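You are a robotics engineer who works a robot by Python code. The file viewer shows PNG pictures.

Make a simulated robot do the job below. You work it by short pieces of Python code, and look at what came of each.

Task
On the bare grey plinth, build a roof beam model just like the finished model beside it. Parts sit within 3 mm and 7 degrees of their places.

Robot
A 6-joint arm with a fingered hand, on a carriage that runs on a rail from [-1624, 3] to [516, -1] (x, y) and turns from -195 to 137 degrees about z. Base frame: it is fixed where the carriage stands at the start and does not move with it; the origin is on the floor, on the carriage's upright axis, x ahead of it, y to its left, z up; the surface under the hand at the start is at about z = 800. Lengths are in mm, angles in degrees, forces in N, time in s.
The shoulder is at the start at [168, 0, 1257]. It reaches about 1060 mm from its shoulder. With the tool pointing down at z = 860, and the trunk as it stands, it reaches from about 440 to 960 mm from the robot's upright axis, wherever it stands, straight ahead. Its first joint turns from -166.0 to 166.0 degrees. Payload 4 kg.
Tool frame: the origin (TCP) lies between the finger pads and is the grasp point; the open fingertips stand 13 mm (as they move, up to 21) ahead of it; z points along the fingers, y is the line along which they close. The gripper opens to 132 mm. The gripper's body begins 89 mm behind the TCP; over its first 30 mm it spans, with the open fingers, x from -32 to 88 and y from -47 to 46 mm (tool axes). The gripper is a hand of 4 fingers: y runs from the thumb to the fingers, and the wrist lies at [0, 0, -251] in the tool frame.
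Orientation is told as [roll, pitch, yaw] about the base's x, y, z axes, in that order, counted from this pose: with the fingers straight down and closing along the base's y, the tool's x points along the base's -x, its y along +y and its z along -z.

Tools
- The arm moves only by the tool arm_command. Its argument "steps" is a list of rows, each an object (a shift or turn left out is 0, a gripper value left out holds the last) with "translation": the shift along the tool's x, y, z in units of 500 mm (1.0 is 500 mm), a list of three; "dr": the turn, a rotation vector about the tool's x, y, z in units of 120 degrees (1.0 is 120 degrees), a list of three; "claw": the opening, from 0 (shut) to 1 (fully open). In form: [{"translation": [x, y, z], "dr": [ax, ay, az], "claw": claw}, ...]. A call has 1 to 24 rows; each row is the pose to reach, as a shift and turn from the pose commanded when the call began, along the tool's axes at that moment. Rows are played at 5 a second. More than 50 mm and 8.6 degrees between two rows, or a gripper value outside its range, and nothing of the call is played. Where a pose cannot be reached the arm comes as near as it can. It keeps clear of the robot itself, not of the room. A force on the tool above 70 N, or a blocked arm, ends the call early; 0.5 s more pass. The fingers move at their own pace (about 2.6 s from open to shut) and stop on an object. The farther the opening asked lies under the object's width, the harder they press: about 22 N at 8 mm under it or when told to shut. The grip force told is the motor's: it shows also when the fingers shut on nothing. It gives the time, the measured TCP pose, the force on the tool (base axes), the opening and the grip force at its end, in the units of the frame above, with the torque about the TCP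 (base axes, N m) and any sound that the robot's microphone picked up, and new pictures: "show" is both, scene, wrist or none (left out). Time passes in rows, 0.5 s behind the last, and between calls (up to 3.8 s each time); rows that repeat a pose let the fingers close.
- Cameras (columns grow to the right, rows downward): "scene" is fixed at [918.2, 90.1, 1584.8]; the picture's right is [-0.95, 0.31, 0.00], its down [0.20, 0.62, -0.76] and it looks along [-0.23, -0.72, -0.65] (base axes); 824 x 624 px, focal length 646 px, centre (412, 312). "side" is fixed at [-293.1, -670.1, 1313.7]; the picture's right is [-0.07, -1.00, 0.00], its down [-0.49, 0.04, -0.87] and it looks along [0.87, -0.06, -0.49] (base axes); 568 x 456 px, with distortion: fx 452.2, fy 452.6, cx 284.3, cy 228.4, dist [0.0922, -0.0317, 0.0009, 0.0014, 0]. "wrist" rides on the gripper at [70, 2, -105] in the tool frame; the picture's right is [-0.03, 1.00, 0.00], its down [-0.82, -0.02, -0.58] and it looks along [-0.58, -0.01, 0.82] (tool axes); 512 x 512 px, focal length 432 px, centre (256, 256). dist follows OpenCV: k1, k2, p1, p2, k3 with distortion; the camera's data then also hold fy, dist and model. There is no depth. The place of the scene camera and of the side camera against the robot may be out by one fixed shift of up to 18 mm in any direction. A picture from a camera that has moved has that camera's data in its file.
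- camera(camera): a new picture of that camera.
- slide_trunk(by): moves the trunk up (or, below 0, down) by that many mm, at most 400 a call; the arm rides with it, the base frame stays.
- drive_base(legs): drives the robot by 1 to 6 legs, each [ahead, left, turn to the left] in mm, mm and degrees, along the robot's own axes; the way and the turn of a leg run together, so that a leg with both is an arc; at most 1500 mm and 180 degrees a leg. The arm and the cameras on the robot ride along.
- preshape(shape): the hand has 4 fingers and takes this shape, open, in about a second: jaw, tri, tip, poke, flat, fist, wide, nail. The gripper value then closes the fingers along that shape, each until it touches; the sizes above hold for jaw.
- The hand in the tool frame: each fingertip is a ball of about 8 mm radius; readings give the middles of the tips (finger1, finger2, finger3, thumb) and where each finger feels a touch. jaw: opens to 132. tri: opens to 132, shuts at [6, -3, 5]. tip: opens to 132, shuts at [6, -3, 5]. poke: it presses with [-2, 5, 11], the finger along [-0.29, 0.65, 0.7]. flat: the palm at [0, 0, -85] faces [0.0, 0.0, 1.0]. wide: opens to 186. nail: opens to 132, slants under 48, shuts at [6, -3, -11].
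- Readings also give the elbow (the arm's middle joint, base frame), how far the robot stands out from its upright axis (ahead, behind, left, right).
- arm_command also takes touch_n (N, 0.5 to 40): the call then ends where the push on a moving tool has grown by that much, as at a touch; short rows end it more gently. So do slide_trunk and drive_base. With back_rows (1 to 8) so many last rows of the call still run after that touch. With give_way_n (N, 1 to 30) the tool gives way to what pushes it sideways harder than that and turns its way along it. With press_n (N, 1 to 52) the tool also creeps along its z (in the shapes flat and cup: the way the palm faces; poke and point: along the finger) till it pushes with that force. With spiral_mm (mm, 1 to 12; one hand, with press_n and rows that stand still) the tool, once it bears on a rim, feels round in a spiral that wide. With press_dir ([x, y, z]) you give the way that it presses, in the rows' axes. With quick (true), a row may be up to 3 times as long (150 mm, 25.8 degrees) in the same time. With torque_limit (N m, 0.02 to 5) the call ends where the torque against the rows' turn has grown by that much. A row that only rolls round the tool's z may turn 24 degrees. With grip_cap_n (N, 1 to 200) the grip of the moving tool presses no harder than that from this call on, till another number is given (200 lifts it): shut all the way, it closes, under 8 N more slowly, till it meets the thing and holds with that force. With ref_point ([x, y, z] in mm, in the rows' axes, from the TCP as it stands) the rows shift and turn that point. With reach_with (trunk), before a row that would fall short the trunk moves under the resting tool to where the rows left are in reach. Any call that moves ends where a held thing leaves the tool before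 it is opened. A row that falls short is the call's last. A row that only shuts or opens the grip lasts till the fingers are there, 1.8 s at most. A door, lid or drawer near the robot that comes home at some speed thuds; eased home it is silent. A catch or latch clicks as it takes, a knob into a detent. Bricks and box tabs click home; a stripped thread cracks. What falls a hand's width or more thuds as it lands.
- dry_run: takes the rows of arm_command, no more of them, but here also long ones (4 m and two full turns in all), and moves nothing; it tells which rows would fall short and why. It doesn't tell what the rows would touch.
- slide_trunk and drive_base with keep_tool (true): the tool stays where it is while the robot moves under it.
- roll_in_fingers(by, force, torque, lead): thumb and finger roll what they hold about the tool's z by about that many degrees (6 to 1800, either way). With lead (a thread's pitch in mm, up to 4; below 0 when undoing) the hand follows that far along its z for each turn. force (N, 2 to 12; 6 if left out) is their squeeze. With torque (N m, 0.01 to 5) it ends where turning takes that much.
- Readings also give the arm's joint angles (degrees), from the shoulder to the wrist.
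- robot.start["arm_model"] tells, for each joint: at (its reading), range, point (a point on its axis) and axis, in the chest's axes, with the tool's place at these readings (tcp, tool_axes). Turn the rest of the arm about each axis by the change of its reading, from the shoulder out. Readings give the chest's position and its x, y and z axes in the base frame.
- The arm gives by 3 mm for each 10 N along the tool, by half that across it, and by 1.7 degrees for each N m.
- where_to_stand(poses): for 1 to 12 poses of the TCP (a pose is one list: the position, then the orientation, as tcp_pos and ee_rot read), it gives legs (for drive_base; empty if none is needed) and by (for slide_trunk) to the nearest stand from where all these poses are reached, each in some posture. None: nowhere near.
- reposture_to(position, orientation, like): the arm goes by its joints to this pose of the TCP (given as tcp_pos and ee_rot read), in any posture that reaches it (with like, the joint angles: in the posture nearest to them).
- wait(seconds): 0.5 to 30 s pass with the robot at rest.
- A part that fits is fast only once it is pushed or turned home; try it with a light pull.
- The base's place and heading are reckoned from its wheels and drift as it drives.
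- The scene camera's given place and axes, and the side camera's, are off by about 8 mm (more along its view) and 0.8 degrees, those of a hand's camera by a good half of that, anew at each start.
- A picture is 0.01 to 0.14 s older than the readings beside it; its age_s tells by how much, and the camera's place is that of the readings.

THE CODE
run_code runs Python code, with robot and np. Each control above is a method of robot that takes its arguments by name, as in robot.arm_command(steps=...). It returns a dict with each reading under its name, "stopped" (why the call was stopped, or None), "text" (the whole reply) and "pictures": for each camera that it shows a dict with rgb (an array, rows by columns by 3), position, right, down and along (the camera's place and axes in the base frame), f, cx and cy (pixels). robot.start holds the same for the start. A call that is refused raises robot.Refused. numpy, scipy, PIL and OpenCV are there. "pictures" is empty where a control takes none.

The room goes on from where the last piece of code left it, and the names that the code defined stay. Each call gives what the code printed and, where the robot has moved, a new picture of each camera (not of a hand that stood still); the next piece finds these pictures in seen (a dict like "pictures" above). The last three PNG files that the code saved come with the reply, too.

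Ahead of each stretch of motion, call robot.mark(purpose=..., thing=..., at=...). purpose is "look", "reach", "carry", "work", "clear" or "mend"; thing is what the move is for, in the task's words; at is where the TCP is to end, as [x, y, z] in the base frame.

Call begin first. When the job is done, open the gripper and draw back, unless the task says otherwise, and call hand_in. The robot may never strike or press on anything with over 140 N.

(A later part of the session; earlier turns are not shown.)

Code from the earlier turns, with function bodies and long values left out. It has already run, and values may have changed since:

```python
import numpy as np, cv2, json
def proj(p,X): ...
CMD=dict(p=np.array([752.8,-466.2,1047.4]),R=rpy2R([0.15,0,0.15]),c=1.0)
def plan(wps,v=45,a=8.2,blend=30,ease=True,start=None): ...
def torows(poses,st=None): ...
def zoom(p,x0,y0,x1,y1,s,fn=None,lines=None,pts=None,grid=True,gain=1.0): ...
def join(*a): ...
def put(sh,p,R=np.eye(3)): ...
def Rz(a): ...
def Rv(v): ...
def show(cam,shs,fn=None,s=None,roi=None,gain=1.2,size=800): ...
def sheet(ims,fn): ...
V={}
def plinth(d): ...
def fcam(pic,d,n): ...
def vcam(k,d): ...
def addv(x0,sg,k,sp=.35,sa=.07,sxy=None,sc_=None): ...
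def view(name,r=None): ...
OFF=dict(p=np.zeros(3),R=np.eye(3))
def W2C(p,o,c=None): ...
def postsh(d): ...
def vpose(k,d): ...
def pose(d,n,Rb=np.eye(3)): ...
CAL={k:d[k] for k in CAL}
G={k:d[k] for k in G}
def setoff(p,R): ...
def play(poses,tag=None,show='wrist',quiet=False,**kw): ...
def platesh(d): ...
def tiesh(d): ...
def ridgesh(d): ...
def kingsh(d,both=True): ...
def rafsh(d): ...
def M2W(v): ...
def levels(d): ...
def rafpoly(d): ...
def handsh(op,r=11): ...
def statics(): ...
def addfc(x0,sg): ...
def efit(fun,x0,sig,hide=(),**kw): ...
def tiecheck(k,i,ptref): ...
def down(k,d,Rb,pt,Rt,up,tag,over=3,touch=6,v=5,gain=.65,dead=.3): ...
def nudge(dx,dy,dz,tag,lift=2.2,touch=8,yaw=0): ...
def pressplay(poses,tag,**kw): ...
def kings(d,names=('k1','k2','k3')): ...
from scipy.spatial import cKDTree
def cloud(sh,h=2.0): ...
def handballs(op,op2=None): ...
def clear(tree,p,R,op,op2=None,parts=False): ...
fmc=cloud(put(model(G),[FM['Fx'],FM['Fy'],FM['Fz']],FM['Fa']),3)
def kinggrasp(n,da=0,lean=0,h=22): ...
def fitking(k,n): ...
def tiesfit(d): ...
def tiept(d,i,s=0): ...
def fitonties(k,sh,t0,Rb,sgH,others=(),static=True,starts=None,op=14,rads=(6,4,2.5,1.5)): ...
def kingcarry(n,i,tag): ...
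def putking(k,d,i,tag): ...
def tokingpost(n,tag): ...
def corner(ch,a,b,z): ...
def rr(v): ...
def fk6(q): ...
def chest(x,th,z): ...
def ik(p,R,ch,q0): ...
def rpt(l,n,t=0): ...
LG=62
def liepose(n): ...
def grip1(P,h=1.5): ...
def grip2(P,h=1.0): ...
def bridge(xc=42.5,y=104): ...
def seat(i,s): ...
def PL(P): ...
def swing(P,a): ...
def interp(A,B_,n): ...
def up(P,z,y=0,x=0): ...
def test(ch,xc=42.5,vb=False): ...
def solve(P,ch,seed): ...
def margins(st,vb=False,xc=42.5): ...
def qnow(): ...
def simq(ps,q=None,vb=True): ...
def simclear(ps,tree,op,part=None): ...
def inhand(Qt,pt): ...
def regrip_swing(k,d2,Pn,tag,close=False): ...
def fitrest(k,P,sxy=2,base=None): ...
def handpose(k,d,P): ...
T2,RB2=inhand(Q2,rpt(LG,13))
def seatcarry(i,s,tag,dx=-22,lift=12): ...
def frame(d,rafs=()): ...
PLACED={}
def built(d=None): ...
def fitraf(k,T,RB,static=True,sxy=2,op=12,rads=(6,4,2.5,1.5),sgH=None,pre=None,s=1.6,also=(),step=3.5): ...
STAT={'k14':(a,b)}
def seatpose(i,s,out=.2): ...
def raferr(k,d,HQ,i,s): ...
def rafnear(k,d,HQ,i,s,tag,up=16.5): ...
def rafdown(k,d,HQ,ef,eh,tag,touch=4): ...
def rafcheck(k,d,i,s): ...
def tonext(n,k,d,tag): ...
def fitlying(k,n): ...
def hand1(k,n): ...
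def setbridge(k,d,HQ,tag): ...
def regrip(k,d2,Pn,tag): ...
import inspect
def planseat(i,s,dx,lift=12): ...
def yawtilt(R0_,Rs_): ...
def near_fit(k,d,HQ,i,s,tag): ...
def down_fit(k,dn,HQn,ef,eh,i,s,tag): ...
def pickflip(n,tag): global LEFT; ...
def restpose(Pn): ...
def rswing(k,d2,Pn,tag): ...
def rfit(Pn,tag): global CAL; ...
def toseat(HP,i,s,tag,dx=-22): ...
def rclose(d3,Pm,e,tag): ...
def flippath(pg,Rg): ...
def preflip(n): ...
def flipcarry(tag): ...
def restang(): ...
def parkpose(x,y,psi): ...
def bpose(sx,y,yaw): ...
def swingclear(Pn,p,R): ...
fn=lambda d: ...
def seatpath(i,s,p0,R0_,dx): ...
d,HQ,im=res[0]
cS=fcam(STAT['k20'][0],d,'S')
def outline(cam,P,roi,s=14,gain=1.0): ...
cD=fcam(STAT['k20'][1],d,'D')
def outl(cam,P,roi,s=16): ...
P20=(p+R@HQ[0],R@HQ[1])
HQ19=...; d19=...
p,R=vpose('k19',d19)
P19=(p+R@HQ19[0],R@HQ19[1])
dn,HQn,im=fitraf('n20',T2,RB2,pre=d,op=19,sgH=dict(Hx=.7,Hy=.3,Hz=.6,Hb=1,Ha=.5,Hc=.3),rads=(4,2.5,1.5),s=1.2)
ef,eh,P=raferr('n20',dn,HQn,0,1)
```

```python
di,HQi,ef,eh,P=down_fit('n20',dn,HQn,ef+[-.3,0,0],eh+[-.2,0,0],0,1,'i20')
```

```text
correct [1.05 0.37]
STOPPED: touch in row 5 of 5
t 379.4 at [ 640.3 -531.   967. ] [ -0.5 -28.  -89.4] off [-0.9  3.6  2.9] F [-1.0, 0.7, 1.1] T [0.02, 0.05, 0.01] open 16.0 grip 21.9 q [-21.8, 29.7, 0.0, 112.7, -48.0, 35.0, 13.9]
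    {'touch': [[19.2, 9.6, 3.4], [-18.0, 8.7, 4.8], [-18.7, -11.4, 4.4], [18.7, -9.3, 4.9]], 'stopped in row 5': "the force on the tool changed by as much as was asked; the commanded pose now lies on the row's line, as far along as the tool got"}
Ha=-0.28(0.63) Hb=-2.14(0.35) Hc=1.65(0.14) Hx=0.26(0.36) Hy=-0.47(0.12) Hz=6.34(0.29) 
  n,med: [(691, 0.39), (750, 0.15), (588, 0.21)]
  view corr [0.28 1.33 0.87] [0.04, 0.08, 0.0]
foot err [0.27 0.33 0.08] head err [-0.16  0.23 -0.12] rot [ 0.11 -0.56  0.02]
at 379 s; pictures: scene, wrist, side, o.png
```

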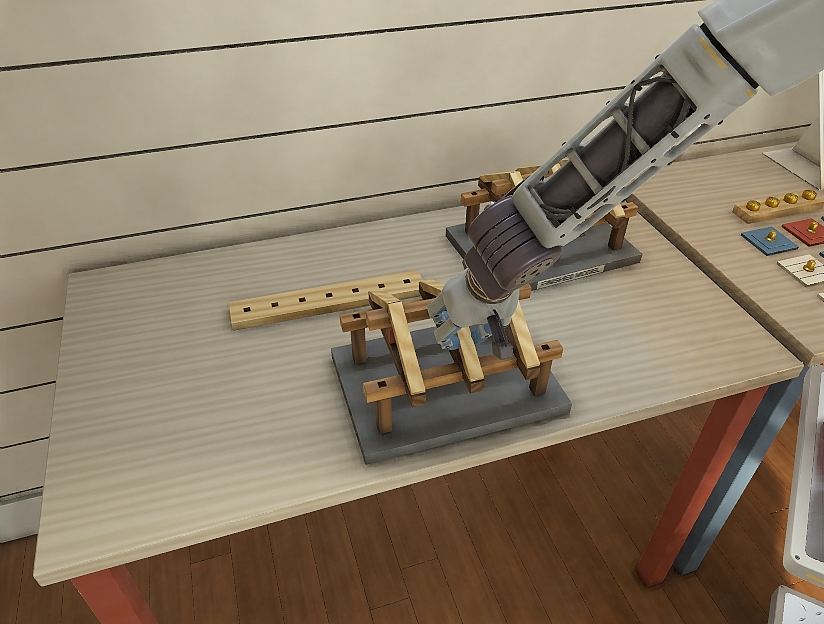

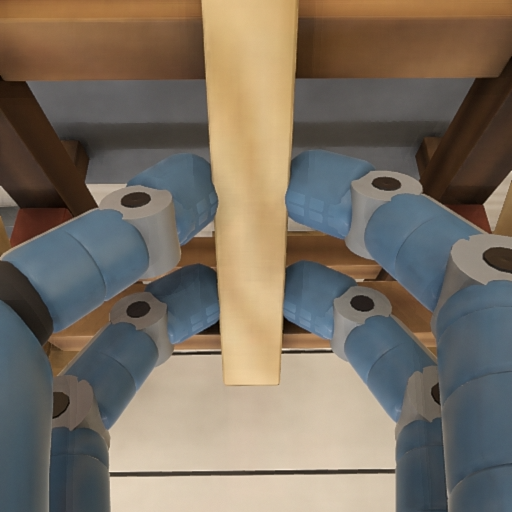

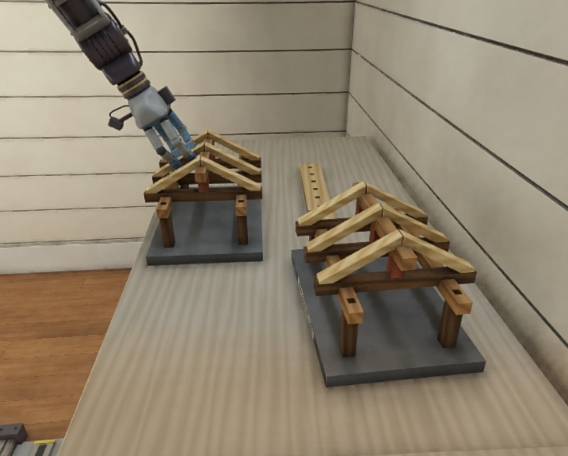

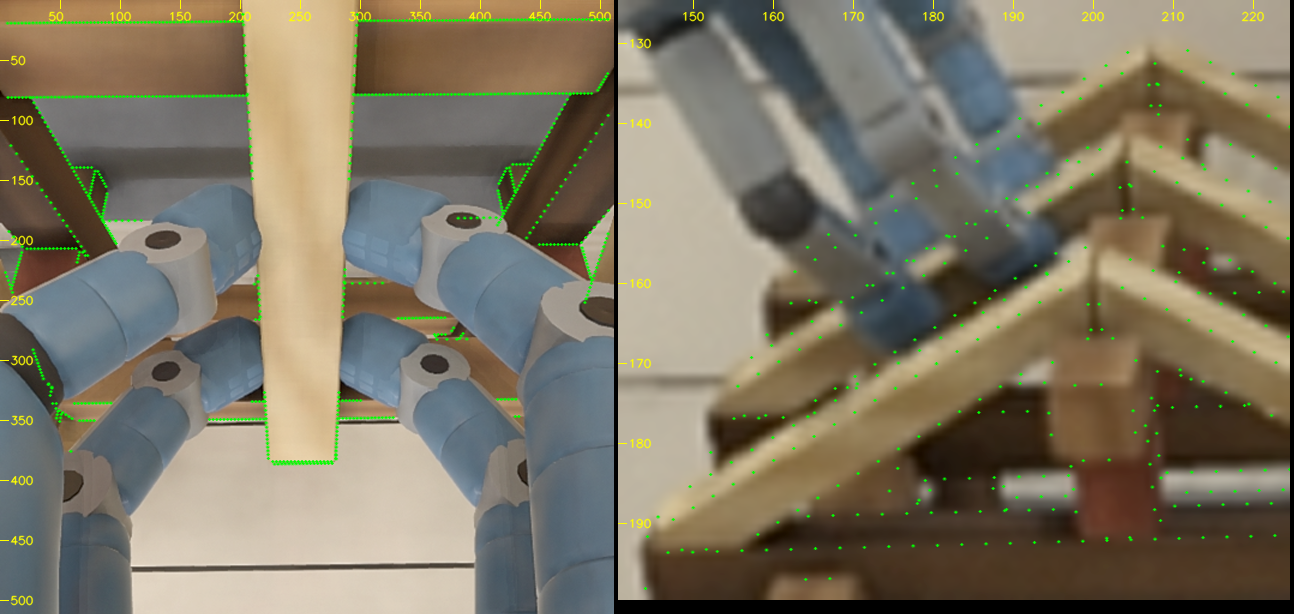

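```python
PLACED[(0,1)]=seatpose(0,1)
p,R=vpose('i20',di); setoff(p,R)
Rend=Rz(35)@Rv([12,0,0])@R; 
if Rend[2,2]>R[2,2]: Rend=Rz(35)@Rv([-12,0,0])@R
pend=np.array([490,-430,1110.]); mid=yawtilt(R,Rend)
w=[W2C(p+[0,24,66],mid(0,0),.26),W2C([580,-470,1085],mid(.45,.45),.6),W2C(pend,Rend,.9)]
ps=plan([(CMD['p']+[0,5,13],CMD['R'],.24)],v=15,ease=False,start=dict(p=CMD['p'],R=CMD['R'],c=.24)); ps+=plan(w,start=dict(p=ps[-1][0],R=ps[-1][1],c=.24),blend=60,a=7.8)
Qs=simq(ps); tr=cKDTree(np.vstack([cloud(built(),2.5),fmc])); cl=[min(clear(tr,p_+OFF['p'],R_,c_*132)) for p_,R_,c_ in ps]; print(cl,Rend[:,2])
t=robot.dry_run(steps=torows(ps))['text']; print(t[:100]); print(proj(cS,pend))
assert min(cl[1:])>12 and cl[0]>4 and 'every row is in reach' in t
robot.mark(purpose='clear',thing='roof beam model',at=pend.tolist())
play([(CMD['p'],CMD['R'],.24)],None,show='none',quiet=True)
r=play(ps,'end'); view('end')
```

```text
rows 9 err 0.0 margin [140.  78.  15. 116.  74. 109.] max step [ 2.  6.  4.  6.  3. 14.] min|j6| 35.0 end [-13.  -6. 132.  -9.  39. -63.]
[7.4, 24.7, 60.1, 83.7, 103.7, 121.2, 140.7, 155.1, 161.8] [ 0.15 -0.23 -0.96]
every row is in reach
fingertips at the last pose, as now bent (base frame): [[493.0, -408.0, 1100.0
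[[613.54 265.65]]
t 383.0 at [ 490.4 -431.  1107.9] [ -0.5 -16.1 -54.3] off [-0.2  4.   1.6] F [0.0, 0.6, 0.7] T [0.05, 0.01, 0.01] open 79.8 grip 0.1 q [-13.9, -6.4, 0.0, 132.6, -10.0, 39.3, -61.6]
at 383 s; pictures: scene, wrist, side
```

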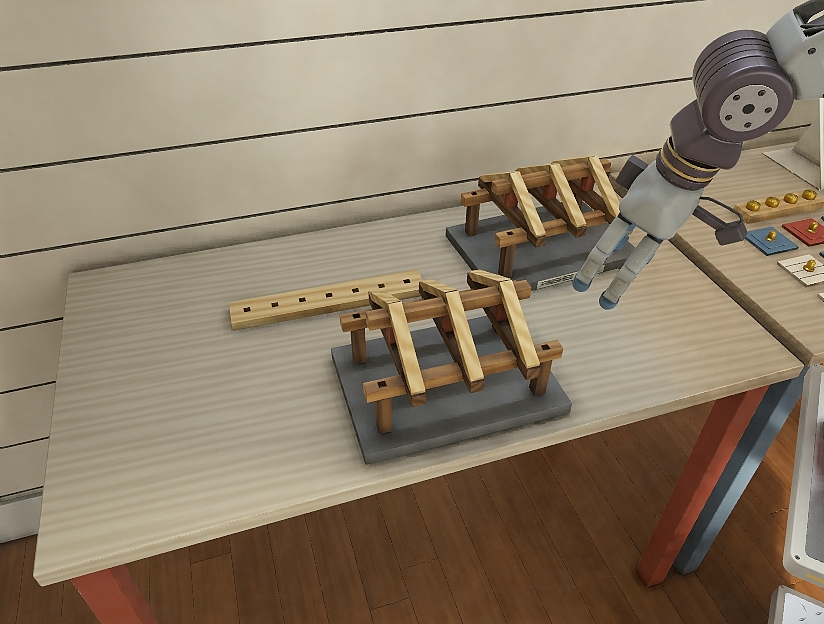

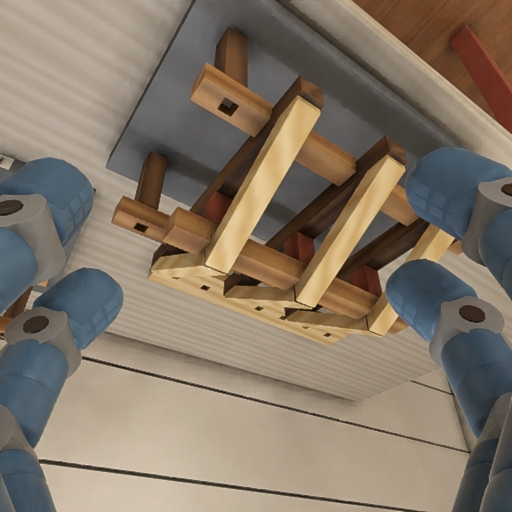

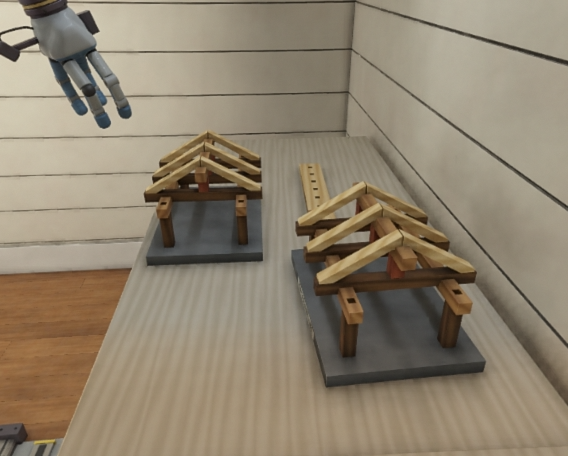

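```python
a,b=statics(); zp,zt,zk_,zr_=levels(G); k='end'
parts={}
for x_ in(-1,1):
    for y_ in(-1,1): parts['post%+d%+d'%(x_,y_)]=(postsh(G),M2W([x_*G['HX'],y_*G['HY'],0]),Rz(G['Pa']),np.array([0,0,37]))
for y_ in(-1,1): parts['plate%+d'%y_]=(platesh(G),M2W([0,y_*G['HY'],zp]),Rz(G['Pa']),np.zeros(3))
for i in(-1,0,1):
    parts['tie%+d'%i]=(tiesh(G),M2W([i*85,0,zt]),Rz(G['Pa']+90),np.zeros(3)); parts['king%+d'%i]=(kingsh(G,False),M2W([i*85,0,zk_]),Rz(G['Pa']),np.array([0,0,17]))
parts['ridge']=(ridgesh(G),M2W([0,0,zr_]),Rz(G['Pa']),np.zeros(3))
for i in(-1,0,1):
    for s_ in(1,-1): parts['raf%+d%+d'%(i,s_)]=(rafsh(G),*seat(i,s_),rpt(LG,7))
base=plinth(G); oc=put(handsh(80,11),*V[k][1:])[1]
nom={n:put(v[0],v[1],v[2]) for n,v in parts.items()}; allsh=join(base,*nom.values())
x0=dict(CAL); sg={}; addv(x0,sg,k,sp=1,sxy=2,sa=.15,sc_=.2); addfc(x0,sg)
fn=lambda d:[(vcam(k,d),allsh,oc),(fcam(a,d,'S'),allsh,oc),(fcam(b,d,'D'),allsh,oc)]
dA=efit(fn,x0,sg,rads=(6,4,2.5,1.5),step=3); cams=[o[0] for o in fn(dA)]; print(vpose(k,dA)[0]-V[k][1])
M=Rz(G['Pa']).T
for n,(sh,p_,R_,c_) in parts.items():
    others=join(base,*[v for m,v in nom.items() if m!=n]); shc=put(sh,-c_); cw=p_+R_@c_
    occ=np.vstack([others[1],oc]) if isinstance(oc,np.ndarray) else others[1]+oc
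    f2=lambda d:[(c,put(shc,cw+pose(d,'A')[0],pose(d,'A')[1]@R_),occ) for c in cams]
    e=efit(f2,dict(Ax=0,Ay=0,Az=0,Aa=0,Ab=0,Ac=0),dict(Ax=3,Ay=3,Az=3,Aa=3,Ab=3,Ac=3),rads=(4,2.5,1.5),step=2,verbose=False)
    print('%-9s'%n,(M@pose(e,'A')[0]).round(1),np.round([e['Aa'],e['Ab'],e['Ac']],1))
sheet([show(cams[0],allsh,roi=(90,0,480,360),s=2,gain=1.2),show(cams[1],allsh,roi=(325,260,580,470),s=3.4)],'/tmp/o.png')
sheet([zoom(cams[2],135,120,275,275,5),zoom(cams[2],285,170,495,395,3.4)],'/tmp/o2.png')
```

```text
n,med: [(1, 0.73), (1250, 0.17), (728, 0.21)]
[-0.32  0.   -0.09]
post-1-1  [-0.1  0.  -0.1] [0.  0.  0.7]
post-1+1  [0.  0.1 0.1] [0.4 0.  0.1]
post+1-1  [ 0.2  0.5 -0.3] [ 1.9 -0.6 -0.7]
post+1+1  [-0.  -0.3  0.4] [ 0.4 -0.2  0.7]
plate-1   [0.4 0.  0. ] [-0.2 -0.   0.1]
plate+1   [ 0.5 -0.2 -0.2] [-0.5  0.  -0.1]
tie-1     [0.3 0.2 0.4] [ 0.1 -0.5 -0.3]
king-1    [-0.1 -0.2  0.3] [-0.2  0.1  0.2]
tie+0     [ 0.1 -0.1  0.6] [-0.2 -0.5 -0.2]
king+0    [-0.2 -0.2  0.3] [-0.   0.2 -0.1]
tie+1     [-0.1 -0.3  1. ] [ 0.9 -0.1 -0.2]
king+1    [ 0.  -1.1 -0.2] [-0.2 -0.1  0.6]
ridge     [ 0.1 -0.6 -0.1] [-0.6 -0.   0. ]
raf-1+1   [ 0.1  0.3 -0.4] [ 0.2 -0.4  0.1]
raf-1-1   [ 0.  -0.1 -0.2] [-0.1 -0.  -0.4]
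raf+0+1   [-0.2  0.4 -0.3] [ 0.2 -0.8 -0.1]
raf+0-1   [-0.  -0.  -0.2] [-0.  -0.6 -0.6]
raf+1+1   [-0.4 -0.2 -0.3] [ 0.2 -0.2 -0.3]
raf+1-1   [-0.2  2.2  1. ] [-0.7 -0.2  0.6]
at 384 s; pictures: o.png, o2.png
```

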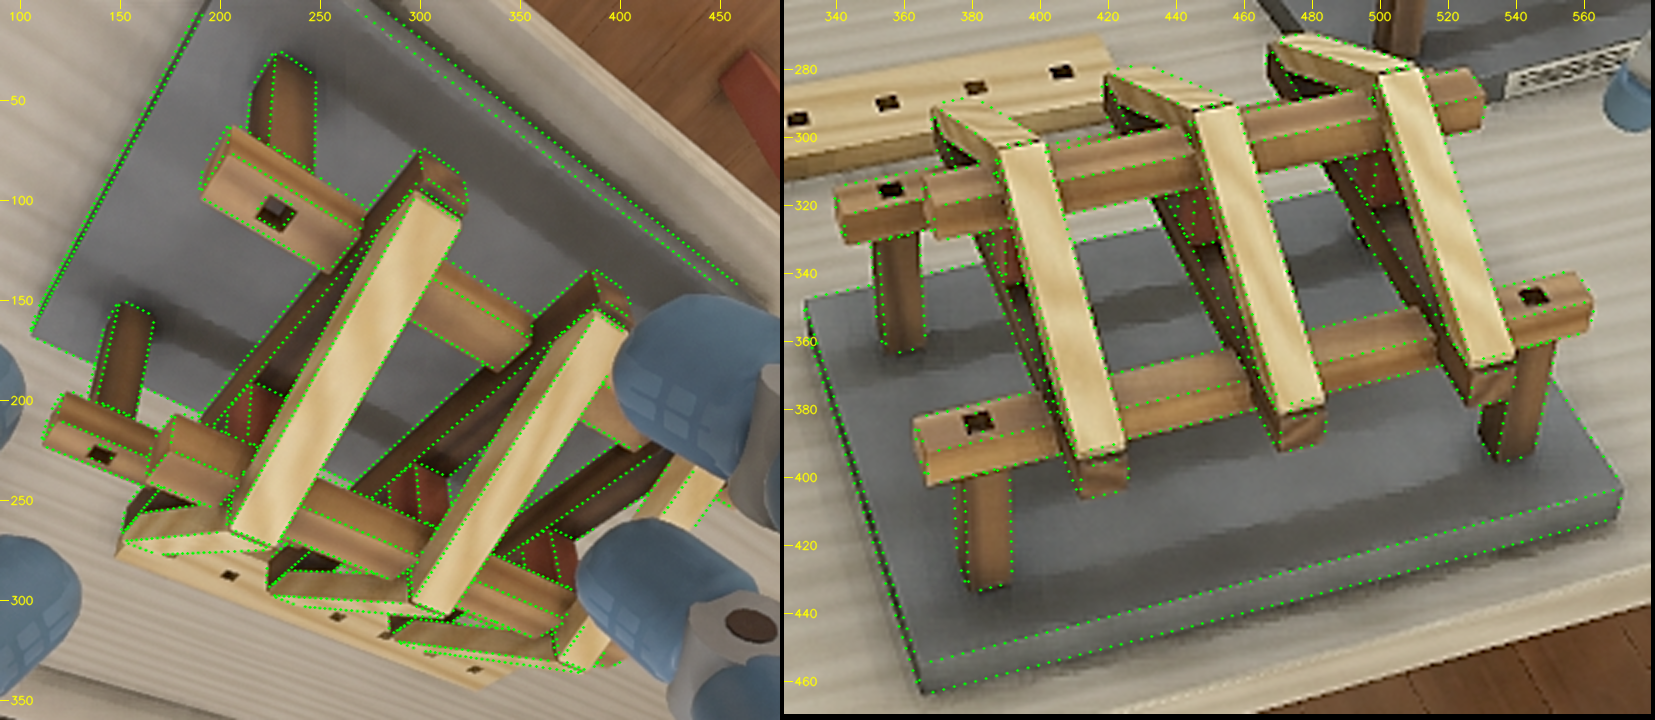

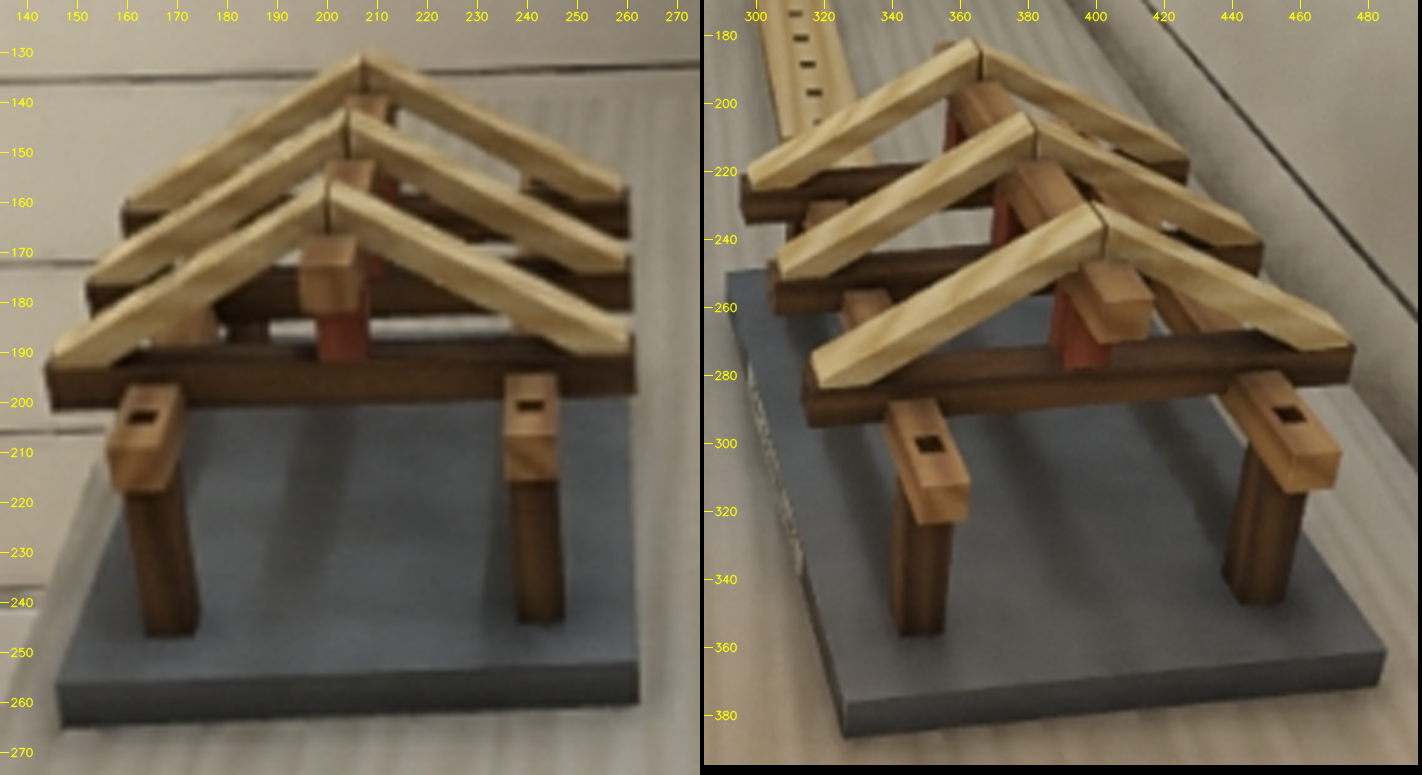

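```python
fn=lambda d:[(vcam(k,d),allsh),(fcam(a,d,'S'),allsh,oc),(fcam(b,d,'D'),allsh,oc)]
dA=efit(fn,x0,sg,rads=(6,4,2.5,1.5),step=3); cams=[o[0] for o in fn(dA)]
for n,(sh,p_,R_,c_) in parts.items():
    others=join(base,*[v for m,v in nom.items() if m!=n]); shc=put(sh,-c_); cw=p_+R_@c_
    f2=lambda d:[(c,put(shc,cw+pose(d,'A')[0],pose(d,'A')[1]@R_),others[1]) for c in cams]
    e=efit(f2,dict(Ax=0,Ay=0,Az=0,Aa=0,Ab=0,Ac=0),dict(Ax=3,Ay=3,Az=3,Aa=3,Ab=3,Ac=3),rads=(3,2,1.5),step=1.5,verbose=(n=='raf+1-1'))
    print('%-9s'%n,(M@pose(e,'A')[0]).round(1),np.round([e['Aa'],e['Ab'],e['Ac']],1))
sheet([outl(cams[2],seat(1,-1),(200,125,268,170),s=12),outl(cams[1],seat(1,-1),(360,280,412,315),s=14)],'/tmp/o.png')
```

```text
n,med: [(1866, 0.3), (1250, 0.17), (728, 0.21)]
post-1-1  [ 0. -0.  1.] [0.3 0.  1.1]
post-1+1  [ 0.  -0.   0.3] [0.1 0.2 0.4]
post+1-1  [ 0.1 -0.3  0.4] [ 0.5 -0.5 -0.7]
post+1+1  [-0.  -0.2  0.4] [ 0.4 -0.2  0.9]
plate-1   [0.3 0.1 0.1] [-0.  -0.   0.1]
plate+1   [0.4 0.2 0.1] [-0.1 -0.1  0.1]
tie-1     [0.3 0.  0.4] [-0.1 -0.2 -0.1]
king-1    [-0.3 -0.1  0.1] [ 0.1  0.1 -0.4]
tie+0     [0.2 0.1 0.4] [-0.2 -0.3 -0.1]
king+0    [-0.2 -0.4  0.1] [0.7 0.4 0. ]
tie+1     [-0.1 -0.   0.3] [-0.   0.9  0. ]
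king+1    [ 0.2 -0.4  0.2] [0.2 0.2 0.7]
ridge     [-0.2 -0.8 -0.2] [-0.7 -0.1  0.2]
raf-1+1   [ 0.1 -0.1 -0.4] [ 0.1 -0.5  0.3]
raf-1-1   [-0.  -0.1 -0.3] [-0.2 -0.2 -0.5]
raf+0+1   [-0.1  0.4 -0.3] [ 0.  -1.   0.2]
raf+0-1   [-0.  -0.2 -0.3] [-0.2 -0.7 -0.5]
raf+1+1   [-0.3  0.1 -0.2] [ 0.1 -0.7  0.2]
Ax=0.19(0.46) Ay=0.00(0.71) Az=-0.02(0.43) Aa=-0.12(0.26) Ab=-0.51(1.08) Ac=0.11(0.69)
  n,med: [(165, 0.14), (50, 0.12), (101, 0.19)]
raf+1-1   [ 0.2  0.  -0. ] [-0.1 -0.5  0.1]
at 384 s; pictures: o.png
```

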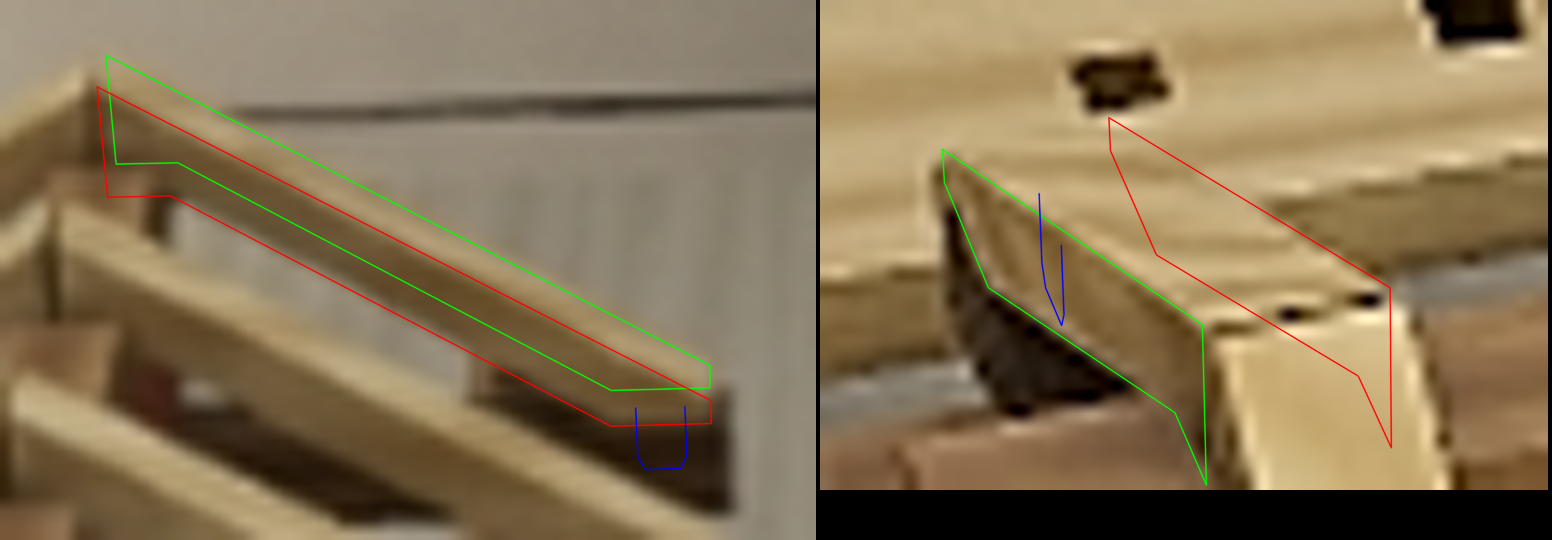

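Request:
hand_in()

```text
Handed in.
```

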